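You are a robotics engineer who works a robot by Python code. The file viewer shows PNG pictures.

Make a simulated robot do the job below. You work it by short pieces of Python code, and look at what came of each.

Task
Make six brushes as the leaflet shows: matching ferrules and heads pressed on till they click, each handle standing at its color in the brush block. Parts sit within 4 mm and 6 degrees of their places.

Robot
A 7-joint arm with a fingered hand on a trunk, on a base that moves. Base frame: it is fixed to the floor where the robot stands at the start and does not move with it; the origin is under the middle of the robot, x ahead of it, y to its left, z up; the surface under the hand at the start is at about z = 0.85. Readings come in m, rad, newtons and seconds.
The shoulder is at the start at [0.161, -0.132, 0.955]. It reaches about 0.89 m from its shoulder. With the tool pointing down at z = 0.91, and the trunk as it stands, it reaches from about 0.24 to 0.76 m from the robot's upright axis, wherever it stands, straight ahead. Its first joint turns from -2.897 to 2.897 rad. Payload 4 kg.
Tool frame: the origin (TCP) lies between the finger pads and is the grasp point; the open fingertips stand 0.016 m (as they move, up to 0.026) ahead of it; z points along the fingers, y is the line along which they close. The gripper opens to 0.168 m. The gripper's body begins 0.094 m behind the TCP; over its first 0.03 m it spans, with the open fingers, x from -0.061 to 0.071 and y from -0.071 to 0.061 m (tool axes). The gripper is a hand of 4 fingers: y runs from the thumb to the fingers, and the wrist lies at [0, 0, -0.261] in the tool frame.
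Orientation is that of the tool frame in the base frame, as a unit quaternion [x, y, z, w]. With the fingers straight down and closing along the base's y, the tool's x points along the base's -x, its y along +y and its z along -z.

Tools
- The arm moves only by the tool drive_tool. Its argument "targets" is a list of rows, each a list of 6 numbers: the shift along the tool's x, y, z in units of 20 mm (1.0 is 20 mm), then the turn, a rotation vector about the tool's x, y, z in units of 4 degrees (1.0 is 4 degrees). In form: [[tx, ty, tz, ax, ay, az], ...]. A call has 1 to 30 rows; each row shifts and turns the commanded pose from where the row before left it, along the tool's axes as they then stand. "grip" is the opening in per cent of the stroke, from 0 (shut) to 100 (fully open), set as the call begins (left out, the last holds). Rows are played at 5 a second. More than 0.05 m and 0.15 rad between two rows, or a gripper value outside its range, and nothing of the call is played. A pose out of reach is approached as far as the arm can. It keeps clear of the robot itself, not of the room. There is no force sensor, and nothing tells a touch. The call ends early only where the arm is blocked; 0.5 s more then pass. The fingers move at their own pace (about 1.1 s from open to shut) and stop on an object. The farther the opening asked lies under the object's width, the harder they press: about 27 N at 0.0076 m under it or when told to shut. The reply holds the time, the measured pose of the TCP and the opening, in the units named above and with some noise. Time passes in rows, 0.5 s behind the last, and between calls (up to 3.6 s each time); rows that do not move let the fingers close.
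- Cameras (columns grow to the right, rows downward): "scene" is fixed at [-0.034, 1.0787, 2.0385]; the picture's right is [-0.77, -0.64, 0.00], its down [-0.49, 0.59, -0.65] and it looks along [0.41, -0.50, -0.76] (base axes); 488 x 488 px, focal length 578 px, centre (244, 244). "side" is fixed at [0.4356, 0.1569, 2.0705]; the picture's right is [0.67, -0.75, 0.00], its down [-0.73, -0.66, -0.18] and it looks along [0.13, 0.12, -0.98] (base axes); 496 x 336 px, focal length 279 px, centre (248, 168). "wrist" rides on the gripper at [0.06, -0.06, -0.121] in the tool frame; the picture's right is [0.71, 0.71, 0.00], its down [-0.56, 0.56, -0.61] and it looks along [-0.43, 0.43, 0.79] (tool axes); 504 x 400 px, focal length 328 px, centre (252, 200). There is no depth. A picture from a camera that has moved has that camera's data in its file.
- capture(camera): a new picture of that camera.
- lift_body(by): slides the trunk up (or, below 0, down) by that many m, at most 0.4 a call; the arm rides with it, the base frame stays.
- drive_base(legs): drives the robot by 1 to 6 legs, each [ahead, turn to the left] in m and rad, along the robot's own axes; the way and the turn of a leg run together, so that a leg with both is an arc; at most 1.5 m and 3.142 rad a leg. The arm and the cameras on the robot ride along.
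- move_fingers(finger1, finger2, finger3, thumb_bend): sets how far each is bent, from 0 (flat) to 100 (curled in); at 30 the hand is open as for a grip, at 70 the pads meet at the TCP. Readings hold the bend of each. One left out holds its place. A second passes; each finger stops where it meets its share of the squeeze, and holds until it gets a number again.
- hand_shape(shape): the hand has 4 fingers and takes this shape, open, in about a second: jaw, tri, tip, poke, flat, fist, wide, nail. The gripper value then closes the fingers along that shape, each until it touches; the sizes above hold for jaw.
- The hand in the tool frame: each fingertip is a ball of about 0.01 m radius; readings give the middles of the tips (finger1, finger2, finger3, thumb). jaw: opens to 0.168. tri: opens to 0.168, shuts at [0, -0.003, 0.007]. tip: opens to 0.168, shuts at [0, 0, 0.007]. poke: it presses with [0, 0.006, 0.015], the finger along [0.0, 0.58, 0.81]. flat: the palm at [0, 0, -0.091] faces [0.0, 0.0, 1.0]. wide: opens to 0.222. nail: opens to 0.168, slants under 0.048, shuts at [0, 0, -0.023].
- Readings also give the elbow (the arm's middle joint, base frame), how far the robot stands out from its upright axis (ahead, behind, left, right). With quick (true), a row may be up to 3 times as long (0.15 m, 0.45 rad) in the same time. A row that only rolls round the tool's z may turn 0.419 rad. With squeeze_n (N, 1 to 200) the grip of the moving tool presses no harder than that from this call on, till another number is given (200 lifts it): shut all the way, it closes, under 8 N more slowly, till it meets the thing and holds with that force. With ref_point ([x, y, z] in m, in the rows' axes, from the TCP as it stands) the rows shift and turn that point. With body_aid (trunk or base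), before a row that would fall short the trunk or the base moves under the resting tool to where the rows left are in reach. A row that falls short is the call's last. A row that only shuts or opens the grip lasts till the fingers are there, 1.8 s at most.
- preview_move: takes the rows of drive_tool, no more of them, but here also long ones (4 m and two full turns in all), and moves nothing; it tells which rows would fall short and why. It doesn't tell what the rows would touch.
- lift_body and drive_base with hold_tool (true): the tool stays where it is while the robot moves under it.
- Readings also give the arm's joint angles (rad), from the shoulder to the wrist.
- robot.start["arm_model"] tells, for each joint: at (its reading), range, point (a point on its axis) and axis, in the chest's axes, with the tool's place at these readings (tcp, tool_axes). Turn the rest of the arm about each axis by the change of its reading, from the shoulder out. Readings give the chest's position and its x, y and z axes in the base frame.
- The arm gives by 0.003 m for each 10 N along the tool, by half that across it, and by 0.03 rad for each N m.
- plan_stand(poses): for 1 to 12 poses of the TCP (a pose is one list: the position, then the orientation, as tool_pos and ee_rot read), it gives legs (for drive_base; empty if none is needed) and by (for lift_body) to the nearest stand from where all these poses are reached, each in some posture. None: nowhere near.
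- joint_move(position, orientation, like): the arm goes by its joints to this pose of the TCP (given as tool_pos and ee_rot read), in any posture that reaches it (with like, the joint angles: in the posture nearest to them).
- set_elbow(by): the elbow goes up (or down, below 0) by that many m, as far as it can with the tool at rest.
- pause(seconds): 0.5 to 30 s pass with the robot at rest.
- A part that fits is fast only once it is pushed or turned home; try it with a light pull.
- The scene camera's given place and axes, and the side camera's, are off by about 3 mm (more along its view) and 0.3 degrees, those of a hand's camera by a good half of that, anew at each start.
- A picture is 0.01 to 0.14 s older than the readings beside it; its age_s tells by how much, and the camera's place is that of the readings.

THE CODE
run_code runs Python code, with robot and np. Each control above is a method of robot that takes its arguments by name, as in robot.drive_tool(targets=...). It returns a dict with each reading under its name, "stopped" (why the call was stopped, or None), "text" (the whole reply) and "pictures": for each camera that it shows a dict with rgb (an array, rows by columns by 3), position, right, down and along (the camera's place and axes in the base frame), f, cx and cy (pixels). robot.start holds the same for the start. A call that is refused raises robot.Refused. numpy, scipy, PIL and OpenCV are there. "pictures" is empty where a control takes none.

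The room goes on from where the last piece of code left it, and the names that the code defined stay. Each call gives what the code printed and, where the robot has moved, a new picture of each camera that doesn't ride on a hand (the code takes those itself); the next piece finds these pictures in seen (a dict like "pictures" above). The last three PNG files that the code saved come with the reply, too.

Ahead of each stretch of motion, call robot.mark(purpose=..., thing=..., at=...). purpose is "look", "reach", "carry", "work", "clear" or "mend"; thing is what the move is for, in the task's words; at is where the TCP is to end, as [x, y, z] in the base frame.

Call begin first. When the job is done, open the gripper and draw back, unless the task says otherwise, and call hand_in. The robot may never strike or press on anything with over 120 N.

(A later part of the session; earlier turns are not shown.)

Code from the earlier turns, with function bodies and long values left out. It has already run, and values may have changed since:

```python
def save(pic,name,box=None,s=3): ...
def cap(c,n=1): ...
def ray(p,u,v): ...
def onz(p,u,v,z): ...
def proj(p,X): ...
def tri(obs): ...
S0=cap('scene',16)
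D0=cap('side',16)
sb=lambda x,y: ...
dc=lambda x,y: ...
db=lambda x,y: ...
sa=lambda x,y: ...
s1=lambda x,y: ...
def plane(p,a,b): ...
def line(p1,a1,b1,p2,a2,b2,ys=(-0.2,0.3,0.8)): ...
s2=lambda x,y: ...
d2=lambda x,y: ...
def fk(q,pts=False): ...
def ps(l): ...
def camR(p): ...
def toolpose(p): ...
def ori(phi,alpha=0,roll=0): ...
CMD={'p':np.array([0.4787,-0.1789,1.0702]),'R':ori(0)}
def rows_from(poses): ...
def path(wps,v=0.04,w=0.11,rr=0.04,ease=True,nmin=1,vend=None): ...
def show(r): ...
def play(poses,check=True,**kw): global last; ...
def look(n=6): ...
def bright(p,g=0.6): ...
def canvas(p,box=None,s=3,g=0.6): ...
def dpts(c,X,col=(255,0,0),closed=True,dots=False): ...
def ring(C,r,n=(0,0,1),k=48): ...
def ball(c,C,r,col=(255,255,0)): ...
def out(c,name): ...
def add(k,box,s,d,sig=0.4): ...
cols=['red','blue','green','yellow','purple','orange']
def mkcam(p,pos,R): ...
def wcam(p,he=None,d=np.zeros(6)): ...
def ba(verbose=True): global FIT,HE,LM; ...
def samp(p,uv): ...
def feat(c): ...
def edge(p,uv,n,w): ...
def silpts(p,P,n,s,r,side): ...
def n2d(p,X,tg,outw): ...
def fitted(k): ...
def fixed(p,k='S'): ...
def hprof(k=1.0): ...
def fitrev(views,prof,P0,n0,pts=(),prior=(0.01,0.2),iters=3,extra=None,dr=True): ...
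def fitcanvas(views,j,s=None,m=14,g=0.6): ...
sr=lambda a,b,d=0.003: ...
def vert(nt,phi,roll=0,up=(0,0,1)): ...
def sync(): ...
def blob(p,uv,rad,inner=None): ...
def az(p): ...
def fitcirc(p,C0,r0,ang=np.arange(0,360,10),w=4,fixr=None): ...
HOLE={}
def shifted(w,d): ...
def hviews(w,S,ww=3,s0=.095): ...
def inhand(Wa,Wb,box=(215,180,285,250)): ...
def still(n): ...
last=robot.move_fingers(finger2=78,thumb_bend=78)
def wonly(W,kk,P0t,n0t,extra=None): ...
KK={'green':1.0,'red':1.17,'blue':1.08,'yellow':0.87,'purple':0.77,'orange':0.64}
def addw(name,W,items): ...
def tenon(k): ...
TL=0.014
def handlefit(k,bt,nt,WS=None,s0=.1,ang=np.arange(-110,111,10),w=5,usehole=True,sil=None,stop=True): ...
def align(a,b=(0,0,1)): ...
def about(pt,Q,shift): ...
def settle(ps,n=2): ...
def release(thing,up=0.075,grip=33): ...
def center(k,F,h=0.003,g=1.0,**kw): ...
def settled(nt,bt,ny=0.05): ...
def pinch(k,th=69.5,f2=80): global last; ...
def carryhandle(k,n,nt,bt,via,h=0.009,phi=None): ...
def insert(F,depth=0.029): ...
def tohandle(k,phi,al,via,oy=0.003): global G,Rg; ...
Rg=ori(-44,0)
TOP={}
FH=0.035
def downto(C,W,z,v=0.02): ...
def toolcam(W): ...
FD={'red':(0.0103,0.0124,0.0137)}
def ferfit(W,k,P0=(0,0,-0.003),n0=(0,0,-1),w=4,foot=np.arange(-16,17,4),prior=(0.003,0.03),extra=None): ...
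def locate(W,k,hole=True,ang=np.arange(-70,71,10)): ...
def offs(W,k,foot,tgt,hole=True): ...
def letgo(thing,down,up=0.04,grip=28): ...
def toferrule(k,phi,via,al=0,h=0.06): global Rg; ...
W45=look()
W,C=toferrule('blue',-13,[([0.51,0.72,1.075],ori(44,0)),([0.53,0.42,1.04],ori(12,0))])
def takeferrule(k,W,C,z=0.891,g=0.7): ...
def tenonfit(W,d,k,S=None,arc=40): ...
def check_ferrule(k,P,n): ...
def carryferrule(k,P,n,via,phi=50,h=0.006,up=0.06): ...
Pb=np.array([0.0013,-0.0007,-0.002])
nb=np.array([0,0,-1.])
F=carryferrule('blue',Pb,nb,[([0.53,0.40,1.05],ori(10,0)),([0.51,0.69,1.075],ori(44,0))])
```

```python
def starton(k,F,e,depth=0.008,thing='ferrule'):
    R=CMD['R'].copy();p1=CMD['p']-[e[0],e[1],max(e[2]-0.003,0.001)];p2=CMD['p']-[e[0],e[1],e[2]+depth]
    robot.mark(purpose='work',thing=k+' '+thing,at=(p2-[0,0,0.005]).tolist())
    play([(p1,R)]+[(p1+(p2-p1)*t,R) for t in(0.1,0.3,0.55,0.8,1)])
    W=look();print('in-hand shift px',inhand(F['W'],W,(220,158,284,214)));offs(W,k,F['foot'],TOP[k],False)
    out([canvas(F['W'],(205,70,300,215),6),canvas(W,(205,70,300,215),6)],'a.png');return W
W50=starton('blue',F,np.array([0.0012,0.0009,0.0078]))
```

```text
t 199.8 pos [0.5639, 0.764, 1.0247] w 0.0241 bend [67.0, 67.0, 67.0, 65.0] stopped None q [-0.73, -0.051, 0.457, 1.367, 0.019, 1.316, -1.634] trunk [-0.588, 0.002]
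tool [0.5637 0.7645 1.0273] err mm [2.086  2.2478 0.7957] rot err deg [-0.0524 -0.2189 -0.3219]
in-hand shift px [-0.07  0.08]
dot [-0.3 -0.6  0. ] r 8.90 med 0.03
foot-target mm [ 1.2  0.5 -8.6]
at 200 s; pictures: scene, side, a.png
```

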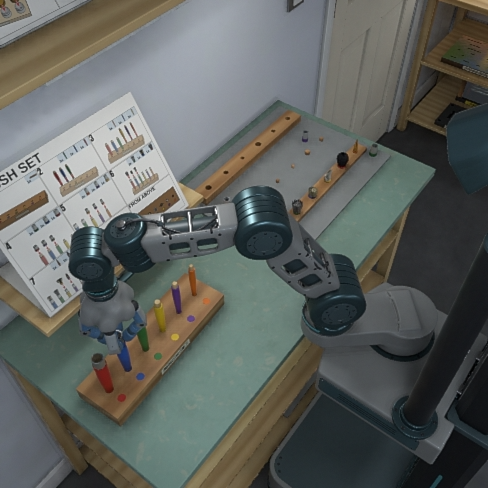

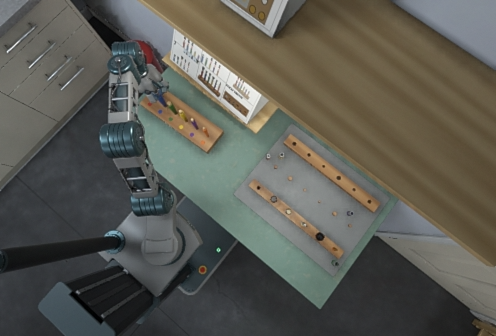

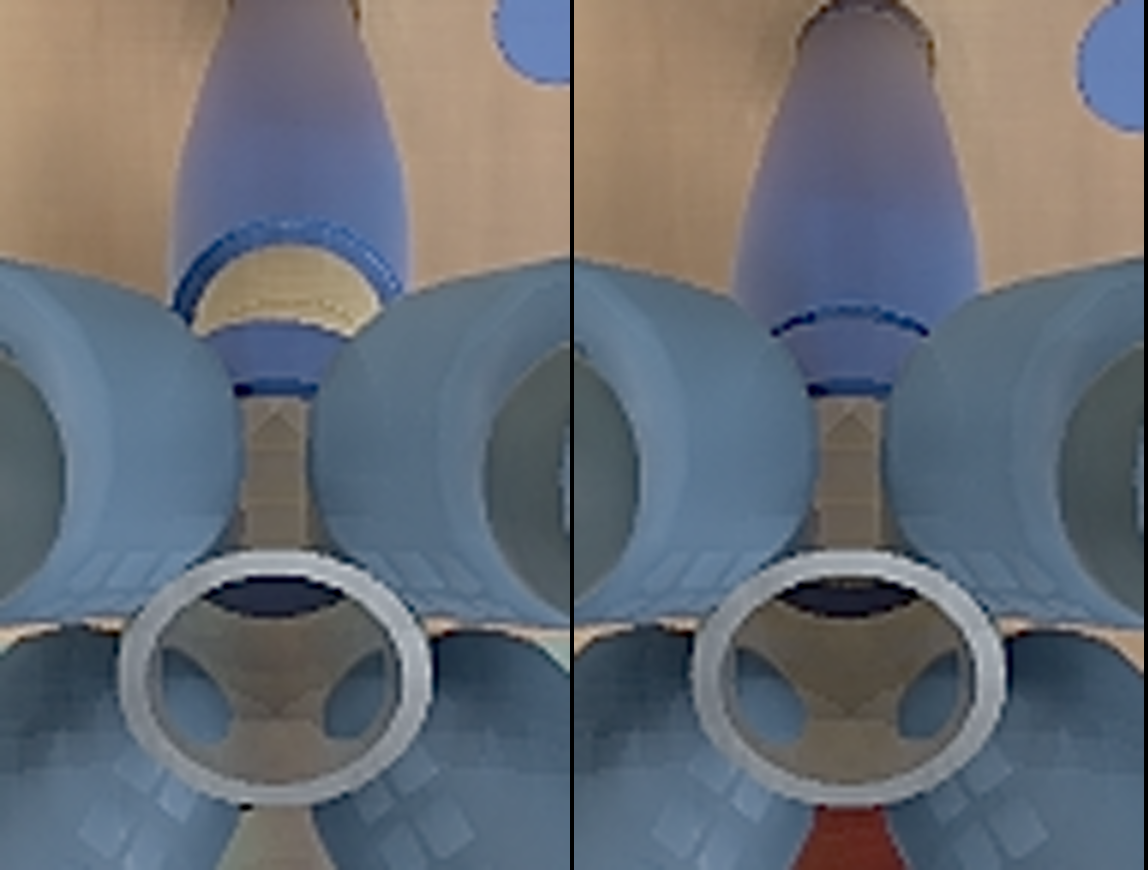

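```python
def presspull(k,F,rest,over=0.0085,lift=0.004,box=(215,60,290,215)):
    R=CMD['R'].copy();p0=CMD['p'].copy();dn=rest+over
    play([(p0-[0,0,dn*t],R) for t in(0.25,0.5,0.72,0.9,1,1)]);print(last['fingertips'])
    Wp=look();print('in-hand shift px',inhand(F['W'],Wp,(220,158,284,214)))
    p0=CMD['p'].copy();play([(p0+[0,0,(over+lift)*t],R) for t in(0.35,0.75,1)]);print(last['fingertips'])
    Wl=look();print('in-hand shift px',inhand(F['W'],Wl,(220,158,284,214)))
    out([canvas(Wp,box,6),canvas(Wl,box,6)],'a.png');return Wp,Wl
Wp,Wl=presspull('blue',F,0.0052)
```

```text
t 201.2 pos [0.5625, 0.7627, 1.0194] w 0.0244 bend [67.0, 67.0, 67.0, 65.0] stopped None q [-0.726, -0.052, 0.457, 1.391, 0.016, 1.286, -1.63] trunk [-0.588, 0.002]
[[0.0174, -0.0002, 0.0054], [-0.0002, 0.0167, 0.0047], [-0.0166, 0.0003, 0.0049], [-0.0002, -0.0162, 0.0046]]
tool [0.5636 0.7632 1.0209] err mm [1.9539 0.9833 8.1436] rot err deg [ 0.2039 -0.5104 -0.2897]
in-hand shift px [-0.35  0.71]
t 202.1 pos [0.5632, 0.7636, 1.0258] w 0.0243 bend [67.0, 67.0, 67.0, 65.0] stopped None q [-0.724, -0.054, 0.456, 1.372, 0.017, 1.312, -1.632] trunk [-0.588, 0.002]
[[0.0174, -0.0002, 0.0054], [-0.0002, 0.0167, 0.0047], [-0.0166, 0.0003, 0.0049], [-0.0002, -0.0162, 0.0046]]
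tool [0.5634 0.7631 1.0264] err mm [1.8265 0.8604 1.1377] rot err deg [-0.0902 -0.2343 -0.2599]
in-hand shift px [-0.24 -0.11]
at 202 s; pictures: scene, side, a.png
```

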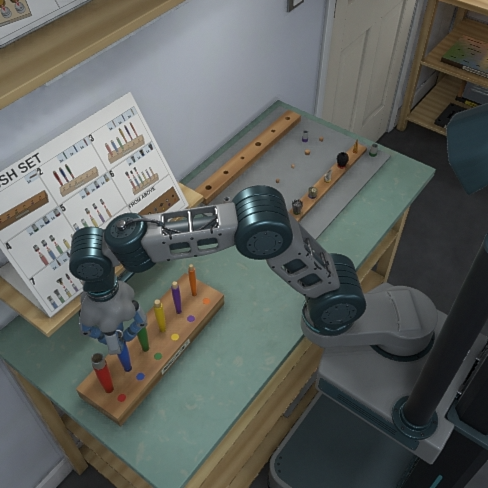

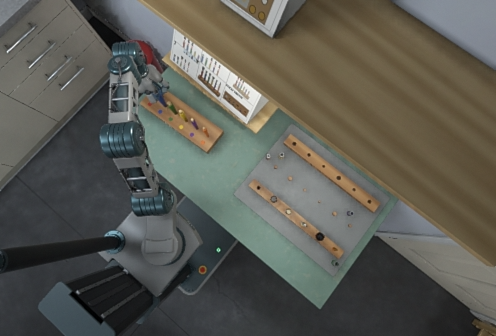

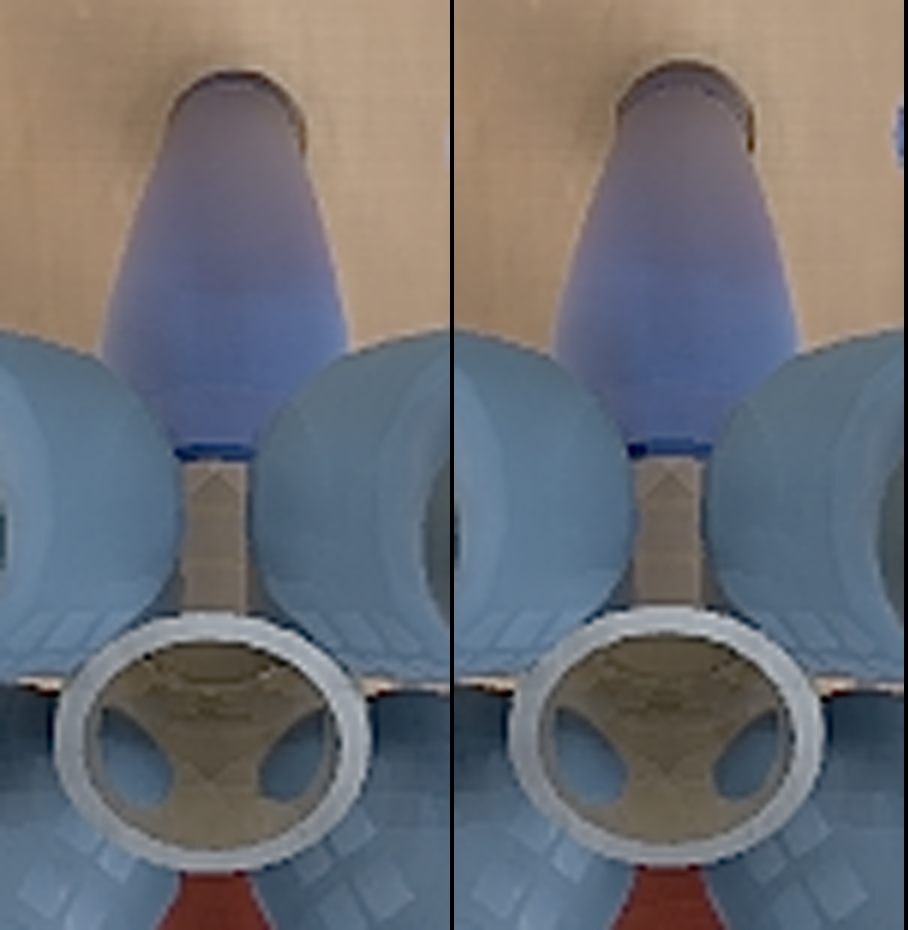

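```python
letgo('blue ferrule',0.004)
for k in cols: LM['F'+k]=LM['F'+k]+[-0.0005,0.0015,0]
W,C=toferrule('green',-78,[([0.51,0.68,1.075],ori(42,0)),([0.50,0.30,1.04],ori(-8,0)),([0.50,-0.08,1.0],ori(-58,0))])
out(canvas(W,None,2),'b.png')
```

```text
t 202.8 pos [0.5627, 0.7634, 1.0224] w 0.0243 bend [67.0, 67.0, 67.0, 65.0] stopped None q [-0.752, -0.019, 0.454, 1.384, 0.017, 1.302, -1.642] trunk [-0.588, 0.002]
t 205.4 pos [0.5629, 0.7639, 1.0624] w 0.0474 bend [59.0, 59.0, 59.0, 59.0] stopped None q [-0.747, -0.028, 0.44, 1.264, 0.037, 1.435, -1.656] trunk [-0.588, 0.002]
t 211.7 pos [0.5366, -0.2278, 0.9545] w 0.0474 bend [59.0, 59.0, 59.0, 59.0] stopped None q [0.812, 0.26, 0.939, 0.806, -0.024, 1.396, -1.215] trunk [-0.588, 0.002]
tool [ 0.5365 -0.2291  0.9555] err mm [0.2201 1.4086 1.7789] rot err deg [ 0.2032 -0.2737 -0.0377]
bore [ 0.5383 -0.2301  0.8937] 9.39 0.4
outer [ 0.5372 -0.2297  0.8937] 10.33 0.05
foot [ 0.5375 -0.23    0.8587] 11.94 0.04
at 212 s; pictures: scene, side, a.png, b.png
```

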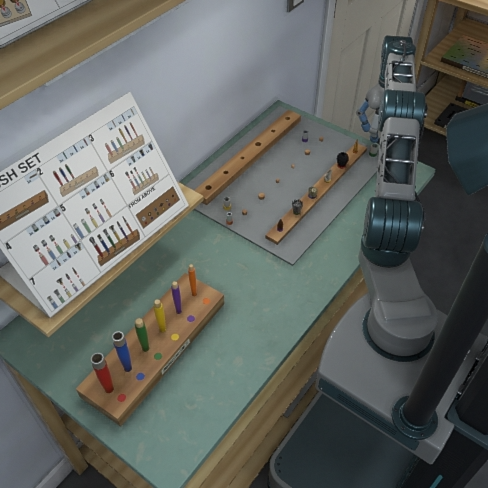

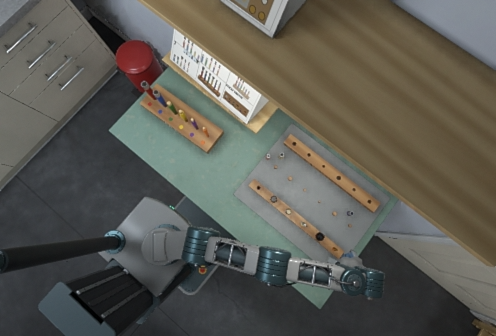

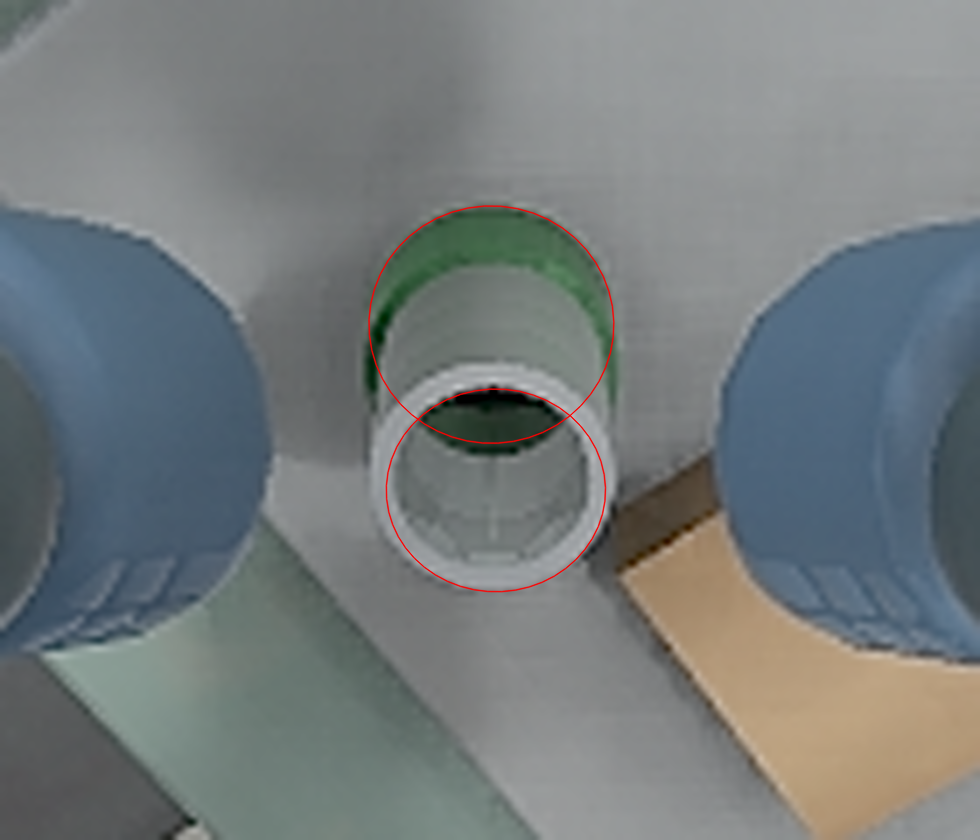

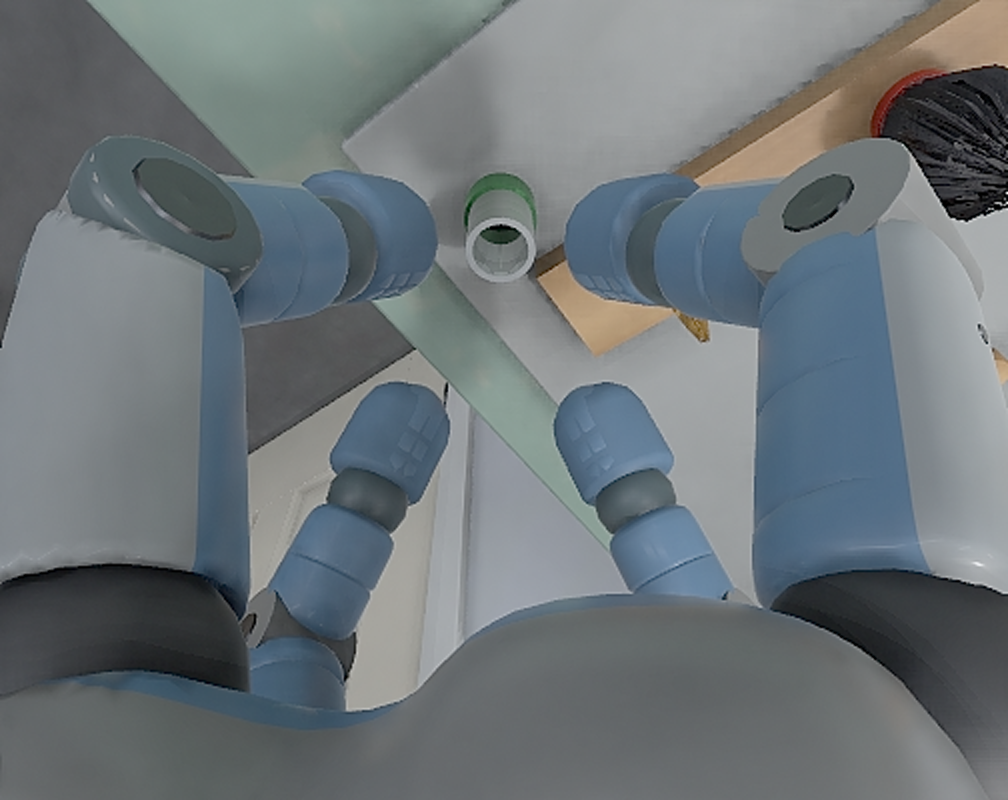

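```python
for i,k in enumerate(cols): FD[k]=(0.01033-0.001*i,0.0124-0.001*i,0.01385-0.001*i)
C=np.array([0.5373,-0.2298,0.8937])
Pb,nb=takeferrule('green',W,C,z=0.8922)
```

```text
t 213.4 pos [0.5382, -0.2296, 0.892] w 0.0474 bend [59.0, 59.0, 59.0, 59.0] stopped None q [0.792, 0.281, 1.012, 0.888, -0.014, 1.241, -1.227] trunk [-0.588, 0.002]
t 214.7 pos [0.5382, -0.2298, 0.8917] w 0.0186 bend [67.0, 66.0, 67.0, 66.0] stopped None q [0.792, 0.281, 1.014, 0.888, -0.012, 1.239, -1.229] trunk [-0.588, 0.002]
[[0.0169, -0.0003, 0.0046], [-0.0003, 0.0183, 0.0061], [-0.017, -0.0001, 0.0061], [-0.0007, -0.0162, 0.006]]
tool [ 0.5381 -0.231   0.8941] err mm [1.2326 0.0169 1.8728] rot err deg [ 0.0544 -0.2531 -0.112 ]
fit P [0.003  0.0038 0.0074] n [-0.1618 -0.0692  0.9844] lean deg 10.1 sd mm [0.64 0.6  1.24] sd deg [1.   1.12] dr [0.03] med px [0.47]
top in tool mm [ 3.  -3.8 -7.4] axis [-0.162  0.069 -0.984] foot [ 8.7 -6.3 27. ]
fit P [-0.      0.0011  0.002 ] n [-0.0413 -0.0064  0.9991] lean deg 2.4 sd mm [0.35 0.34 0.7 ] sd deg [0.58 0.62] dr [0.01] med px [0.42]
top in tool mm [-0.  -1.1 -2. ] axis [-0.041  0.006 -0.999] foot [ 1.4 -1.3 32.9]
at 215 s; pictures: scene, side, b.png
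```

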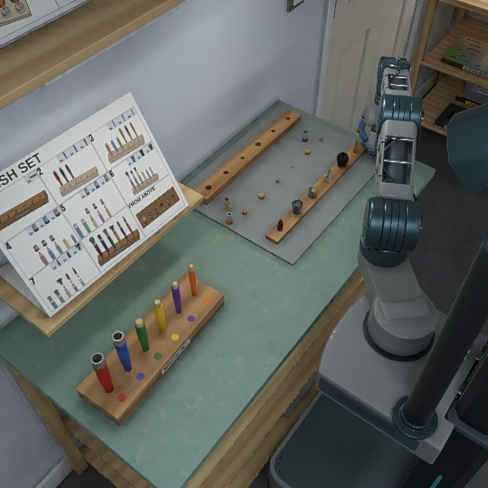

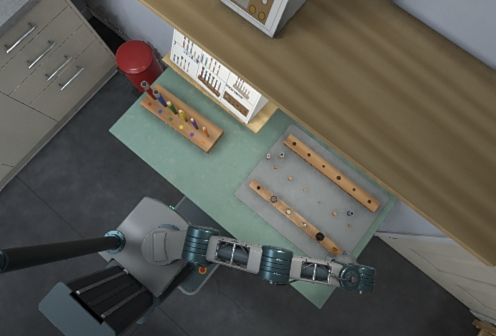

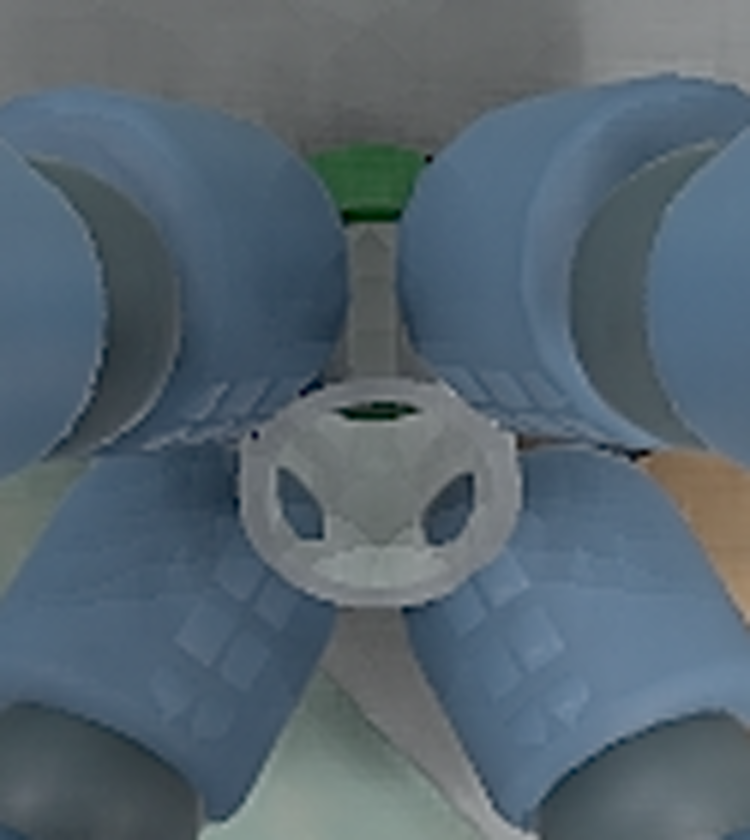

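```python
def ferfit(W,k,P0=(0,0,-0.003),n0=(0,0,-1),w=4,foot=np.arange(-12,13,4),prior=(0.003,0.03),extra=None,bore=True,oang=np.r_[-60:61:10,80:281:10]):
    rb,ro,rc=FD[k];tc=toolcam(W);R0=np.diag([1,-1,-1.])
    p=mkcam(W,R0@tc['position'],R0@np.stack([tc['right'],tc['down'],tc['along']],1))
    V=[dict(p=p,rings=([(0,rb,np.arange(0,360,12))] if bore else [])+[(0,ro,oang)]+([(-FH,rc,foot)] if len(foot) else []),w=w,sig=0.3)]
    P,n=fitrev(V,lambda s:0*s,R0@np.array(P0,float),R0@np.array(n0,float),prior=prior,dr=0.00005,extra=extra)
    c=fitcanvas(V,0,8,m=12);P,n=R0@P,R0@n;print('top in tool mm',(P*1e3).round(1),'axis',n.round(3),'foot',((P-n*FH)*1e3).round(1));return P,n,c
Wb=look();Pb,nb,c=ferfit(Wb,'green',(0.001,0,-0.001),w=2.5,bore=False,prior=(0.002,0.008));out(c,'b.png')
F=carryferrule('green',Pb,nb,[([0.505,-0.10,1.0],ori(-58,0)),([0.50,0.30,1.05],ori(-8,0)),([0.515,0.63,1.075],ori(42,0))])
```

```text
tool [ 0.5381 -0.231   0.8941] err mm [1.2326 0.0169 1.8728] rot err deg [ 0.0544 -0.2531 -0.112 ]
fit P [ 0.0015 -0.      0.0007] n [ 0.0041 -0.007   1.    ] lean deg 0.5 sd mm [0.26 0.26 0.53] sd deg [0.38 0.38] dr [0.01] med px [0.14]
top in tool mm [ 1.5  0.  -0.7] axis [ 0.004  0.007 -1.   ] foot [ 1.4 -0.2 34.3]
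t 221.1 pos [0.5693, 0.7035, 1.0425] w 0.0193 bend [67.0, 67.0, 67.0, 66.0] stopped None q [-0.66, -0.028, 0.291, 1.546, 0.005, 1.299, -1.717] trunk [-0.588, 0.002]
t 221.8 pos [0.5694, 0.7035, 1.0424] w 0.0192 bend [67.0, 67.0, 67.0, 66.0] stopped None q [-0.66, -0.028, 0.291, 1.548, 0.005, 1.297, -1.717] trunk [-0.588, 0.002]
[[0.0162, -0.0002, 0.0057], [0.0002, 0.0174, 0.0048], [-0.0158, 0.0, 0.0049], [0.0003, -0.015, 0.0049]]
tool [0.5698 0.7019 1.0444] err mm [ 0.992  -1.1626  0.7913] rot err deg [ 0.2179 -0.422  -0.1595]
fit P [0.0012 0.     0.0014] n [-0.0017 -0.0106  0.9999] lean deg 0.6 sd mm [0.32 0.32 0.65] sd deg [0.47 0.49] dr [0.02] med px [0.1]
top in tool mm [ 1.2 -0.  -1.4] axis [-0.002  0.011 -1.   ] foot [ 1.2 -0.4 33.6]
dot [-0.8  0.8  0. ] r 8.93 med 0.03 hole [-0.2  0.1  0. ] r 8.34 med 0.05
foot-target mm [ 0.7 -0.2  7.5]
fit P [0.5677 0.7026 1.0033] n [-0.0055  0.0092  0.9999] lean deg 0.6 sd mm [0.16 0.22 0.38] sd deg [0.14 0.2 ] dr [ 0.19 -0.45] med px [0.1  0.05]
top - TOP mm [-0.4  0.7  0. ]
at 222 s; pictures: scene, side, b.png, a.png
```

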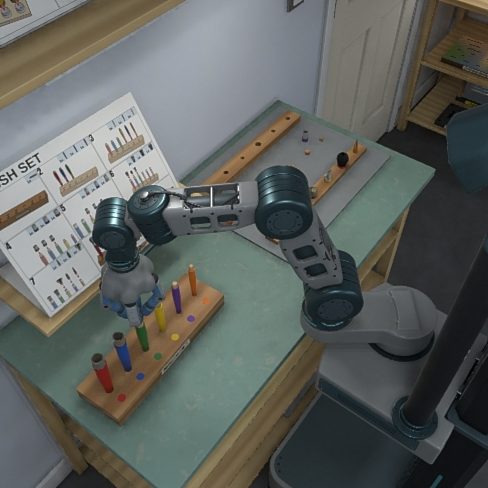

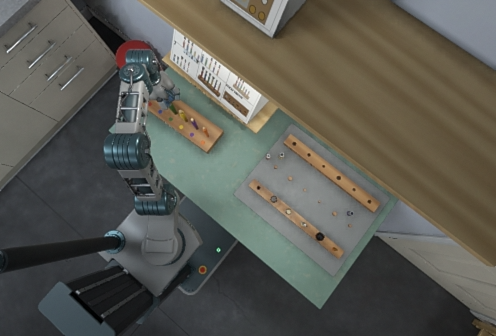

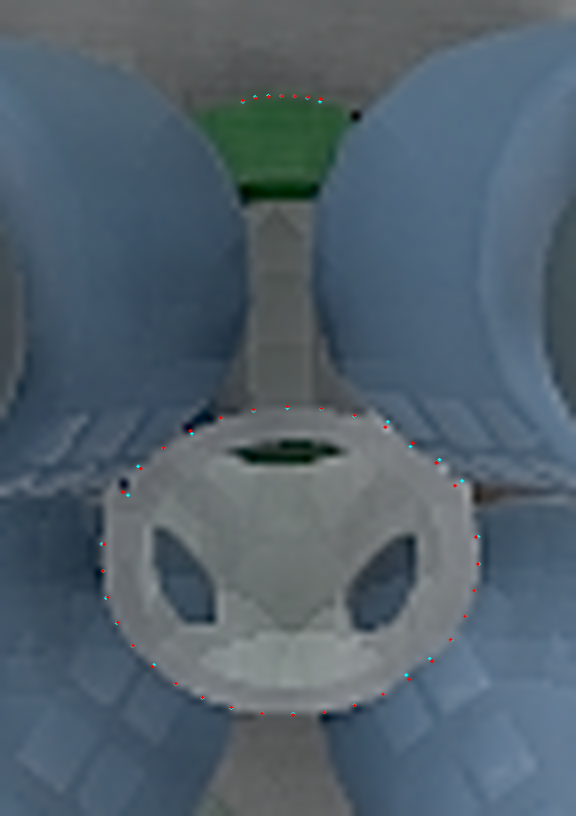

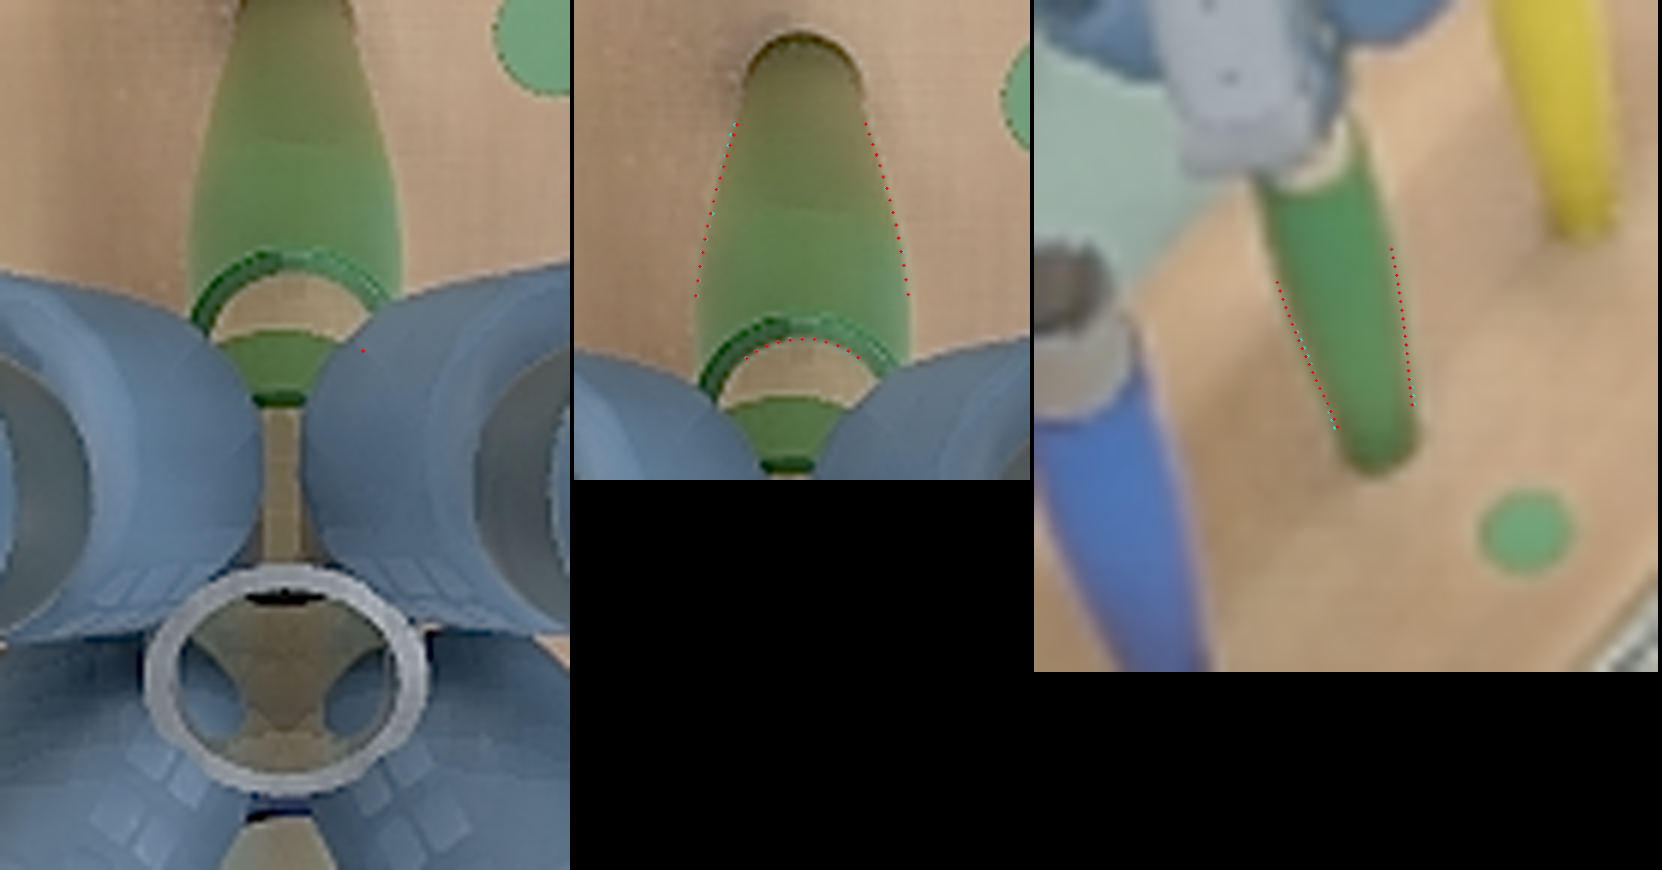

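```python
W51=starton('green',F,np.array([0.0013,-0.0005,0.0075]))
```

```text
t 223.3 pos [0.5688, 0.7051, 1.0268] w 0.0192 bend [67.0, 67.0, 67.0, 66.0] stopped None q [-0.66, -0.031, 0.302, 1.587, 0.003, 1.248, -1.712] trunk [-0.588, 0.002]
tool [0.5683 0.7055 1.0293] err mm [0.8011 1.9307 1.2246] rot err deg [ 0.2235 -0.2027 -0.006 ]
in-hand shift px [ 0.06 -0.13]
dot [ 0.2 -1.5  0. ] r 8.95 med 0.06
foot-target mm [ 0.1  1.  -7.6]
at 223 s; pictures: scene, side, a.png
```

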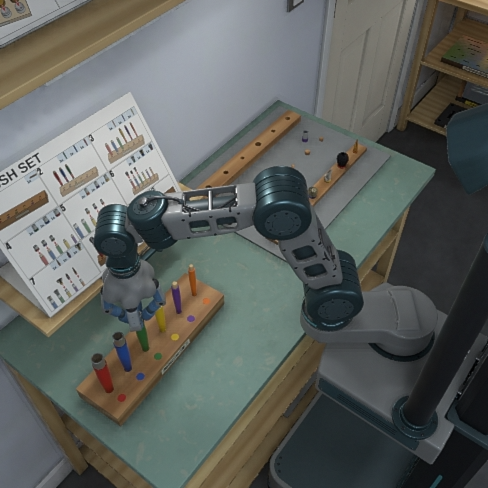

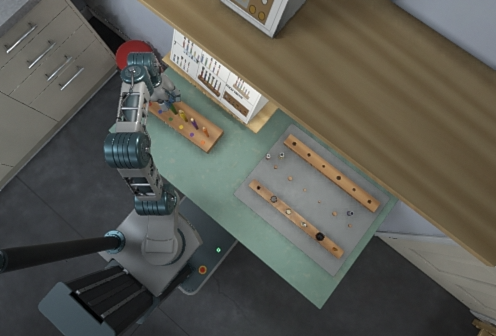

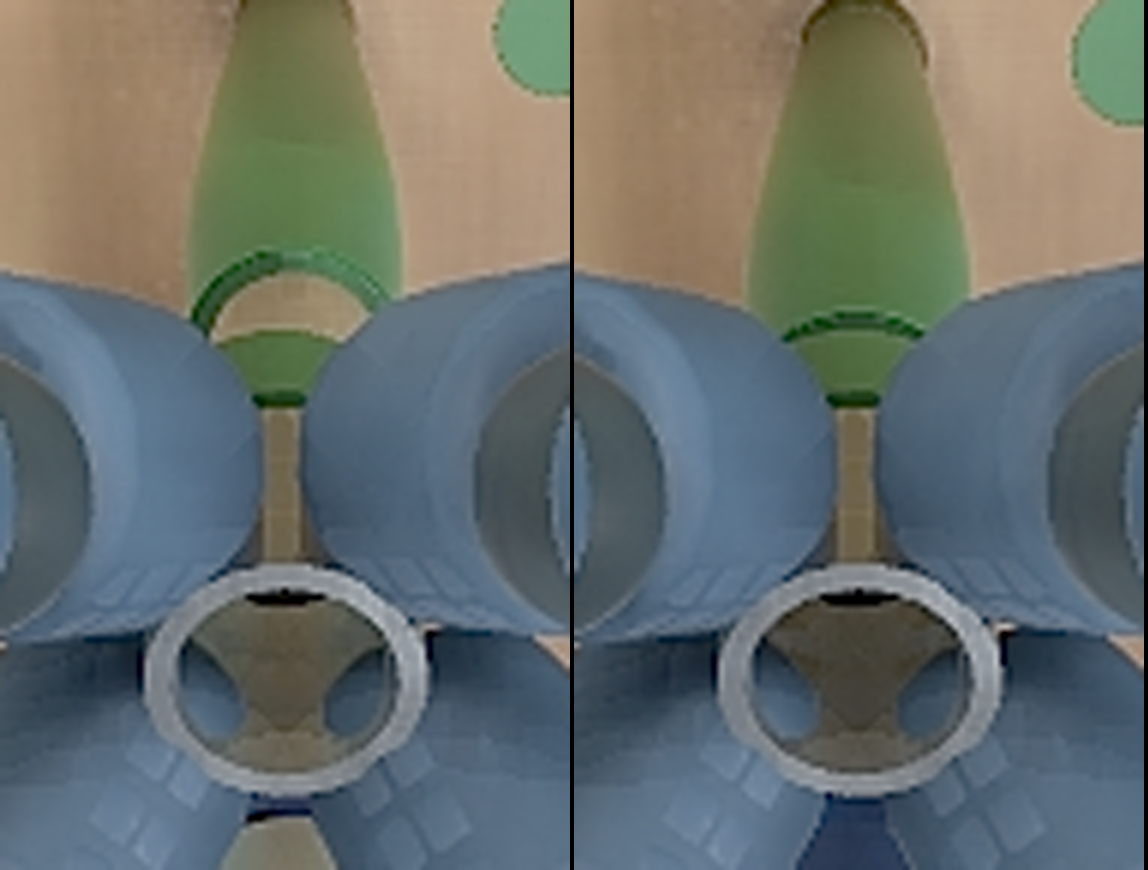

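```python
Wp,Wl=presspull('green',F,0.006)
```

```text
t 224.7 pos [0.5683, 0.7051, 1.0201] w 0.0195 bend [67.0, 67.0, 67.0, 66.0] stopped None q [-0.689, 0.014, 0.309, 1.602, 0.0, 1.222, -1.723] trunk [-0.588, 0.002]
[[0.0162, -0.0002, 0.0057], [0.0002, 0.0174, 0.0048], [-0.0158, 0.0, 0.0049], [0.0003, -0.015, 0.0049]]
tool [0.5682 0.7041 1.022 ] err mm [0.7339 0.5273 8.3947] rot err deg [ 0.3626 -0.5289 -0.0366]
in-hand shift px [-0.6   0.79]
t 225.5 pos [0.5685, 0.7052, 1.0255] w 0.0189 bend [67.0, 67.0, 67.0, 66.0] stopped None q [-0.689, 0.01, 0.305, 1.585, 0.002, 1.246, -1.724] trunk [-0.588, 0.002]
[[0.0162, -0.0002, 0.0057], [0.0002, 0.0174, 0.0048], [-0.0158, 0.0, 0.0049], [0.0003, -0.015, 0.0049]]
tool [0.5691 0.7043 1.0279] err mm [1.5853 0.7097 1.8468] rot err deg [ 0.1164 -0.3574 -0.0446]
in-hand shift px [-0.5 -0.1]
at 226 s; pictures: scene, side, a.png
```

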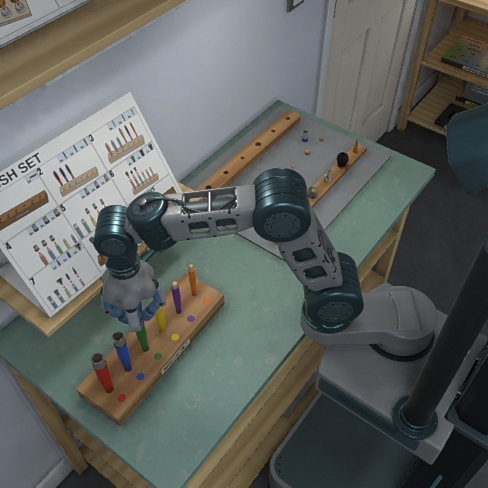

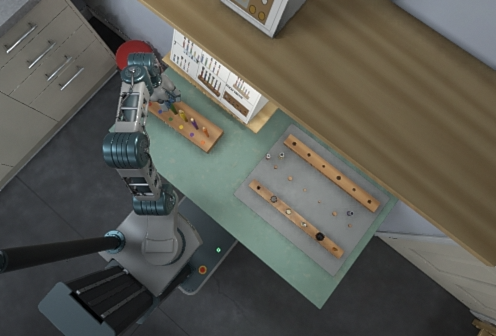

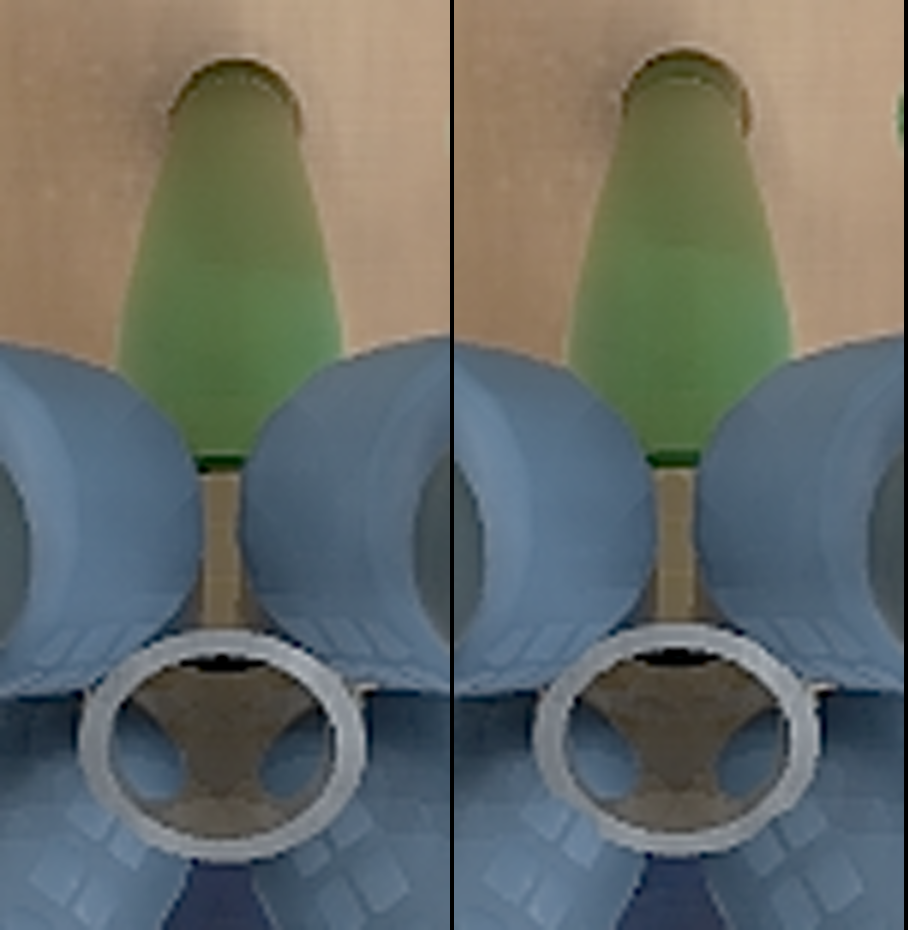

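```python
print('shelf corner',tri([(fixed(S0),1015/5,80+580/5),(fixed(D0,'D'),130+885/7,20+790/7)]),tri([(fixed(S0),945/5,80+628/5),(fixed(D0,'D'),130+820/7,20+725/7)]))
def toferrule(k,phi,via,al=0,h=0.06):
    global Rg
    Rg=ori(phi,al);Fr=LM['F'+k].copy();Fr[2]=0.8937;pre=Fr+[0,0,h]
    robot.mark(purpose='reach',thing=k+' ferrule',at=[Fr[0],Fr[1],0.892])
    dv=np.array(via[-1][0])-pre;dv[2]=0;dv*=0.02/np.linalg.norm(dv)
    play(settle(path(via+[(pre+dv+[0,0,0.022],Rg),(pre,Rg)],rr=0.05),1))
    W=look();w=wcam(W);rb,ro,rc=FD[k]
    C3,r3=fitcirc(w,Fr-[0,0,FH],rc,np.arange(-70,71,10),w=5,fixr=0.0001);C3,r3=fitcirc(w,C3,rc,np.arange(-70,71,10),w=2,fixr=0.0003);print('foot',C3,round(r3*1e3,2),round(fitcirc.med,2))
    C,r2=fitcirc(w,C3+[0,0,FH],ro,np.arange(100,261,10),w=2,fixr=0.0003);print('outer',C,round(r2*1e3,2),round(fitcirc.med,2))
    u=proj(w,C);c=canvas(w,(u[0]-70,u[1]-70,u[0]+70,u[1]+50),7);dpts(c,ring(C,r2));dpts(c,ring(C3,r3));out(c,'a.png')
    return W,(C+C3+[0,0,FH])/2
letgo('green ferrule',0.004,grip=26)
W,C=toferrule('yellow',-10,[([0.535,0.58,1.07],ori(36,0)),([0.56,0.28,1.03],ori(0,0)),([0.66,0.22,0.99],ori(-10,0))])
```

```text
shelf corner (array([0.7037, 0.3493, 1.0196]), [[-0.2, -0.1], [-0.0, 0.1]]) (array([0.7054, 0.3998, 1.025 ]), [[-0.7, -0.3], [-0.1, 0.5]])
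t 226.2 pos [0.5683, 0.7044, 1.0226] w 0.0189 bend [67.0, 67.0, 67.0, 66.0] stopped None q [-0.689, 0.01, 0.307, 1.597, 0.003, 1.232, -1.723] trunk [-0.588, 0.002]
t 228.9 pos [0.5676, 0.7051, 1.0622] w 0.0446 bend [60.0, 59.0, 60.0, 59.0] stopped None q [-0.684, 0.002, 0.284, 1.489, 0.007, 1.363, -1.724] trunk [-0.588, 0.002]
t 233.1 pos [0.7345, 0.2286, 0.9547] w 0.0446 bend [60.0, 59.0, 60.0, 59.0] stopped None q [0.037, 0.25, 0.529, 1.511, -0.007, 1.098, -1.635] trunk [-0.588, 0.002]
tool [0.7348 0.2299 0.9552] err mm [0.1267 2.6654 1.5495] rot err deg [ 0.0921 -0.2214  0.151 ]
foot [0.7341 0.228  0.8587] 10.5 0.05
outer [0.734  0.228  0.8937] 9.42 0.06
at 233 s; pictures: scene, side, a.png
```

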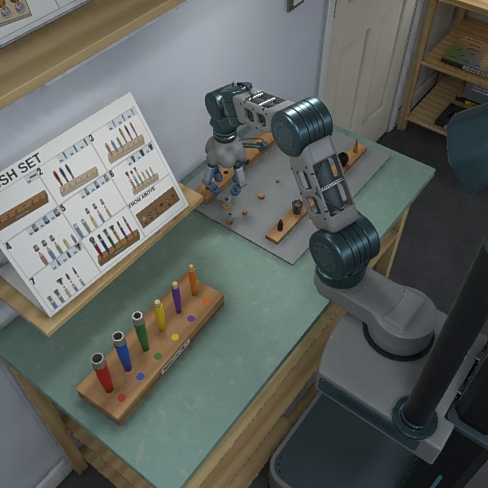

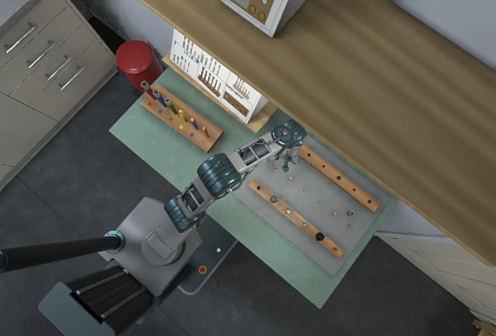

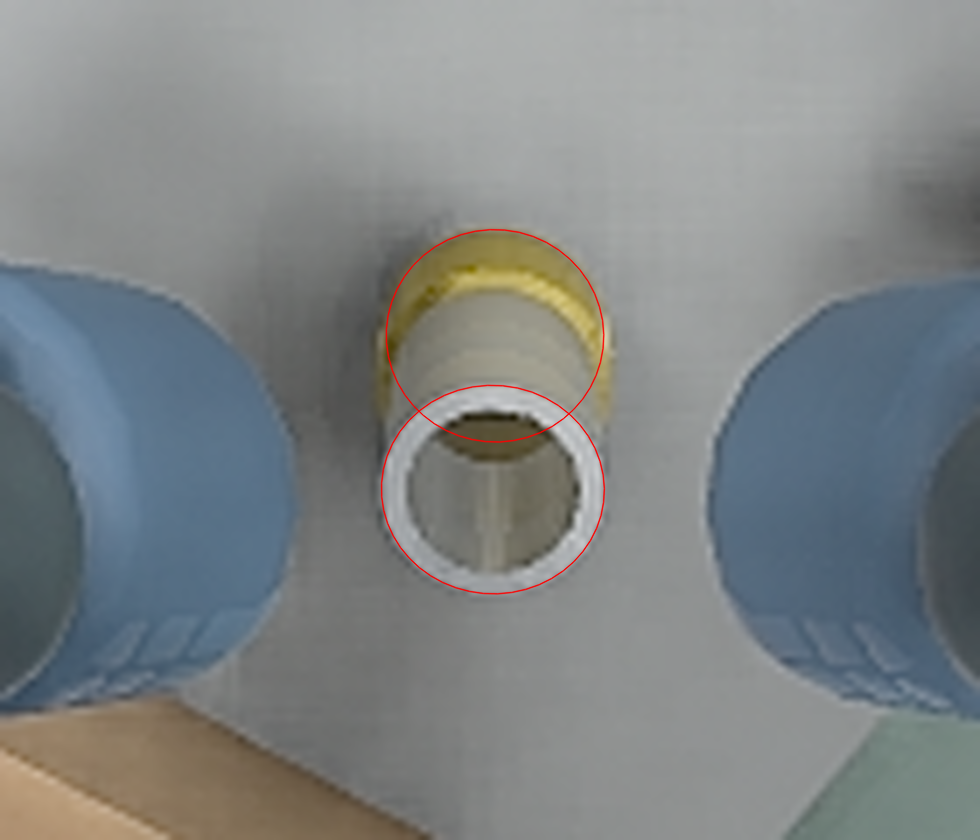

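```python
def takeferrule(k,W,C,z=0.891,g=0.7,sq=25):
    d=(C-W['t'])*g;p=np.array([CMD['p'][0]+d[0],CMD['p'][1]+d[1],z])
    play(path([(np.array([p[0],p[1],z+0.03]),None),(p,None)],v=0.02,rr=0.01))
    play(still(3),grip=round((2*FD[k][1]-0.008)/0.168*100,1),squeeze_n=sq);print(last['fingertips'])
    Wb=look();P,n,c=ferfit(Wb,k,(0.001,-0.0003,-0.002),w=3,bore=False,prior=(0.002,0.008));out([canvas(Wb,(190,100,315,240),6),c],'b.png');return P,n
Pb,nb=takeferrule('yellow',W,C,z=0.8905)
```

```text
t 234.8 pos [0.7349, 0.228, 0.8904] w 0.0446 bend [60.0, 59.0, 60.0, 59.0] stopped None q [0.038, 0.25, 0.637, 1.578, -0.005, 0.923, -1.641] trunk [-0.588, 0.002]
t 236.2 pos [0.7349, 0.228, 0.8905] w 0.0165 bend [67.0, 67.0, 68.0, 66.0] stopped None q [0.038, 0.25, 0.635, 1.578, -0.005, 0.923, -1.641] trunk [-0.588, 0.002]
[[0.0151, -0.0001, 0.0062], [0.0007, 0.0166, 0.0059], [-0.0144, 0.0001, 0.0065], [0.0, -0.0145, 0.0054]]
tool [0.7356 0.2273 0.8894] err mm [ 1.464   1.4264 -1.065 ] rot err deg [ 0.1537 -0.3292  0.0649]
fit P [0.0013 0.0005 0.0028] n [ 0.0008 -0.0134  0.9999] lean deg 0.8 sd mm [0.28 0.28 0.56] sd deg [0.34 0.38] dr [0.01] med px [0.08]
top in tool mm [ 1.3 -0.5 -2.8] axis [ 0.001  0.013 -1.   ] foot [ 1.3 -1.  32.2]
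at 236 s; pictures: scene, side, b.png
```

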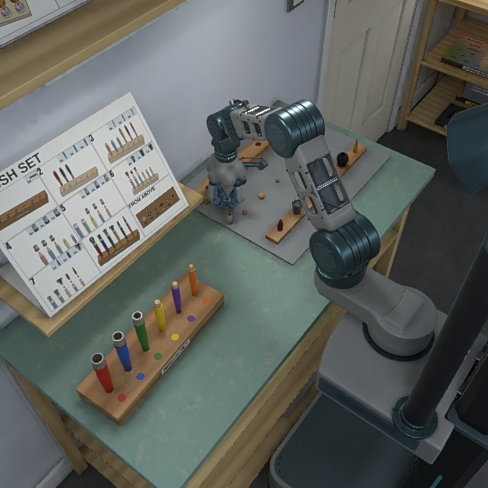

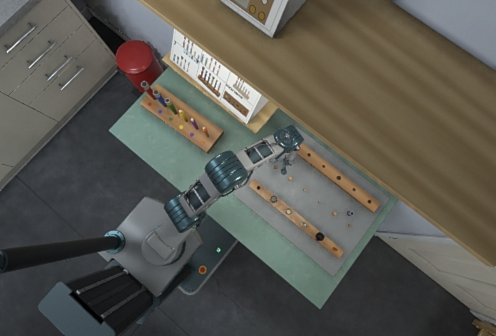

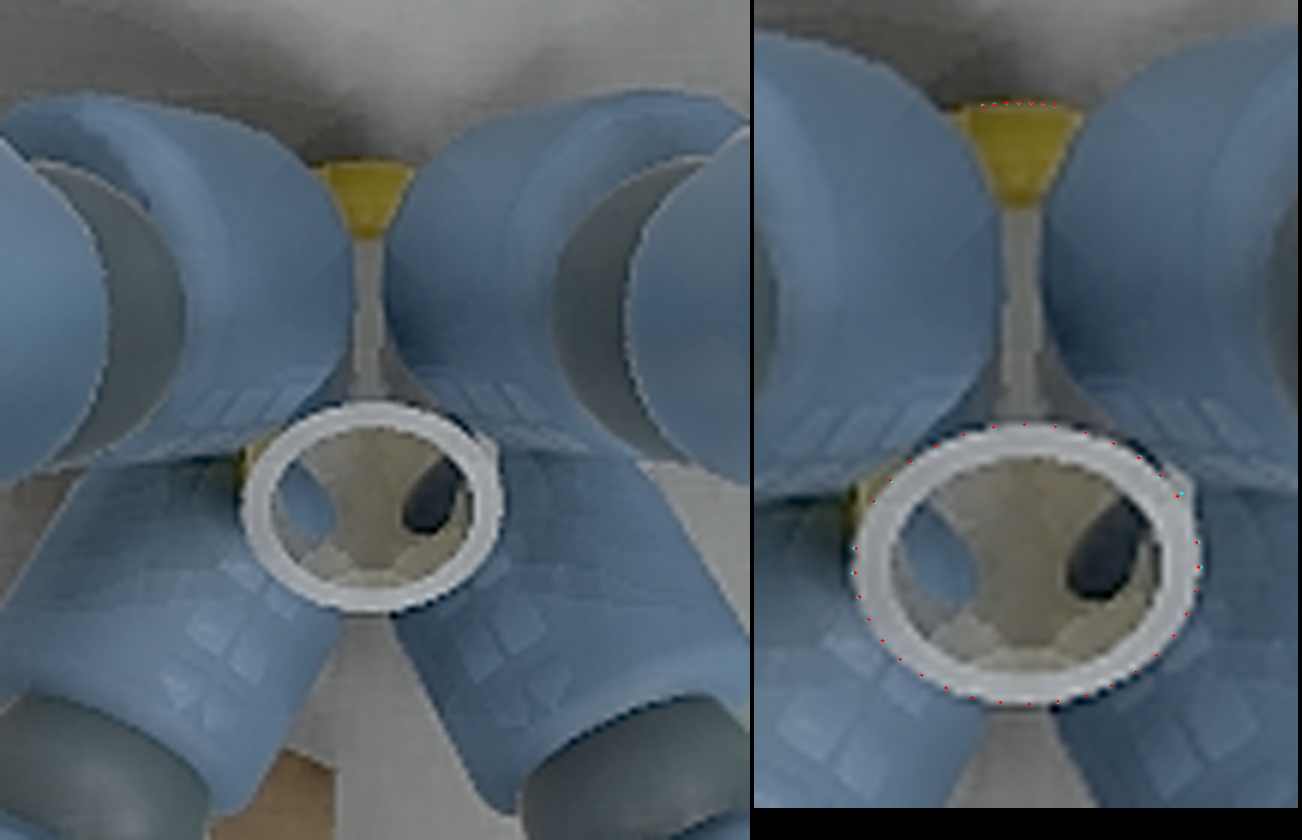

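```python
F=carryferrule('yellow',Pb,nb,[([0.64,0.22,0.99],ori(-8,0)),([0.55,0.33,1.05],ori(12,0)),([0.525,0.57,1.07],ori(42,0))],up=0.055)
```

```text
t 240.9 pos [0.5722, 0.6446, 1.0414] w 0.0165 bend [68.0, 67.0, 68.0, 66.0] stopped None q [-0.592, 0.0, 0.166, 1.717, 0.009, 1.253, -1.82] trunk [-0.588, 0.002]
[[0.0152, 0.0002, 0.0055], [0.0007, 0.0166, 0.0059], [-0.0144, 0.0001, 0.0065], [0.0, -0.0145, 0.0054]]
tool [0.5742 0.6429 1.0432] err mm [ 1.116  -0.787   1.7291] rot err deg [-0.0509 -0.3361  0.0401]
fit P [0.0013 0.0008 0.0032] n [ 0.0009 -0.0211  0.9998] lean deg 1.2 sd mm [0.3  0.3  0.61] sd deg [0.47 0.49] dr [0.01] med px [0.05]
top in tool mm [ 1.3 -0.8 -3.2] axis [ 0.001  0.021 -1.   ] foot [ 1.2 -1.6 31.8]
dot [-0.8  0.7  0. ] r 8.88 med 0.02 hole [0.6 0.4 0. ] r 7.34 med 0.22
foot-target mm [ 1.  -0.4  8.1]
fit P [0.5726 0.6425 1.0034] n [-0.0028  0.0083  1.    ] lean deg 0.5 sd mm [0.16 0.23 0.4 ] sd deg [0.14 0.2 ] dr [ 0.69 -0.28] med px [0.06 0.03]
top - TOP mm [-0.4  0.4  0.1]
at 241 s; pictures: scene, side, a.png
```

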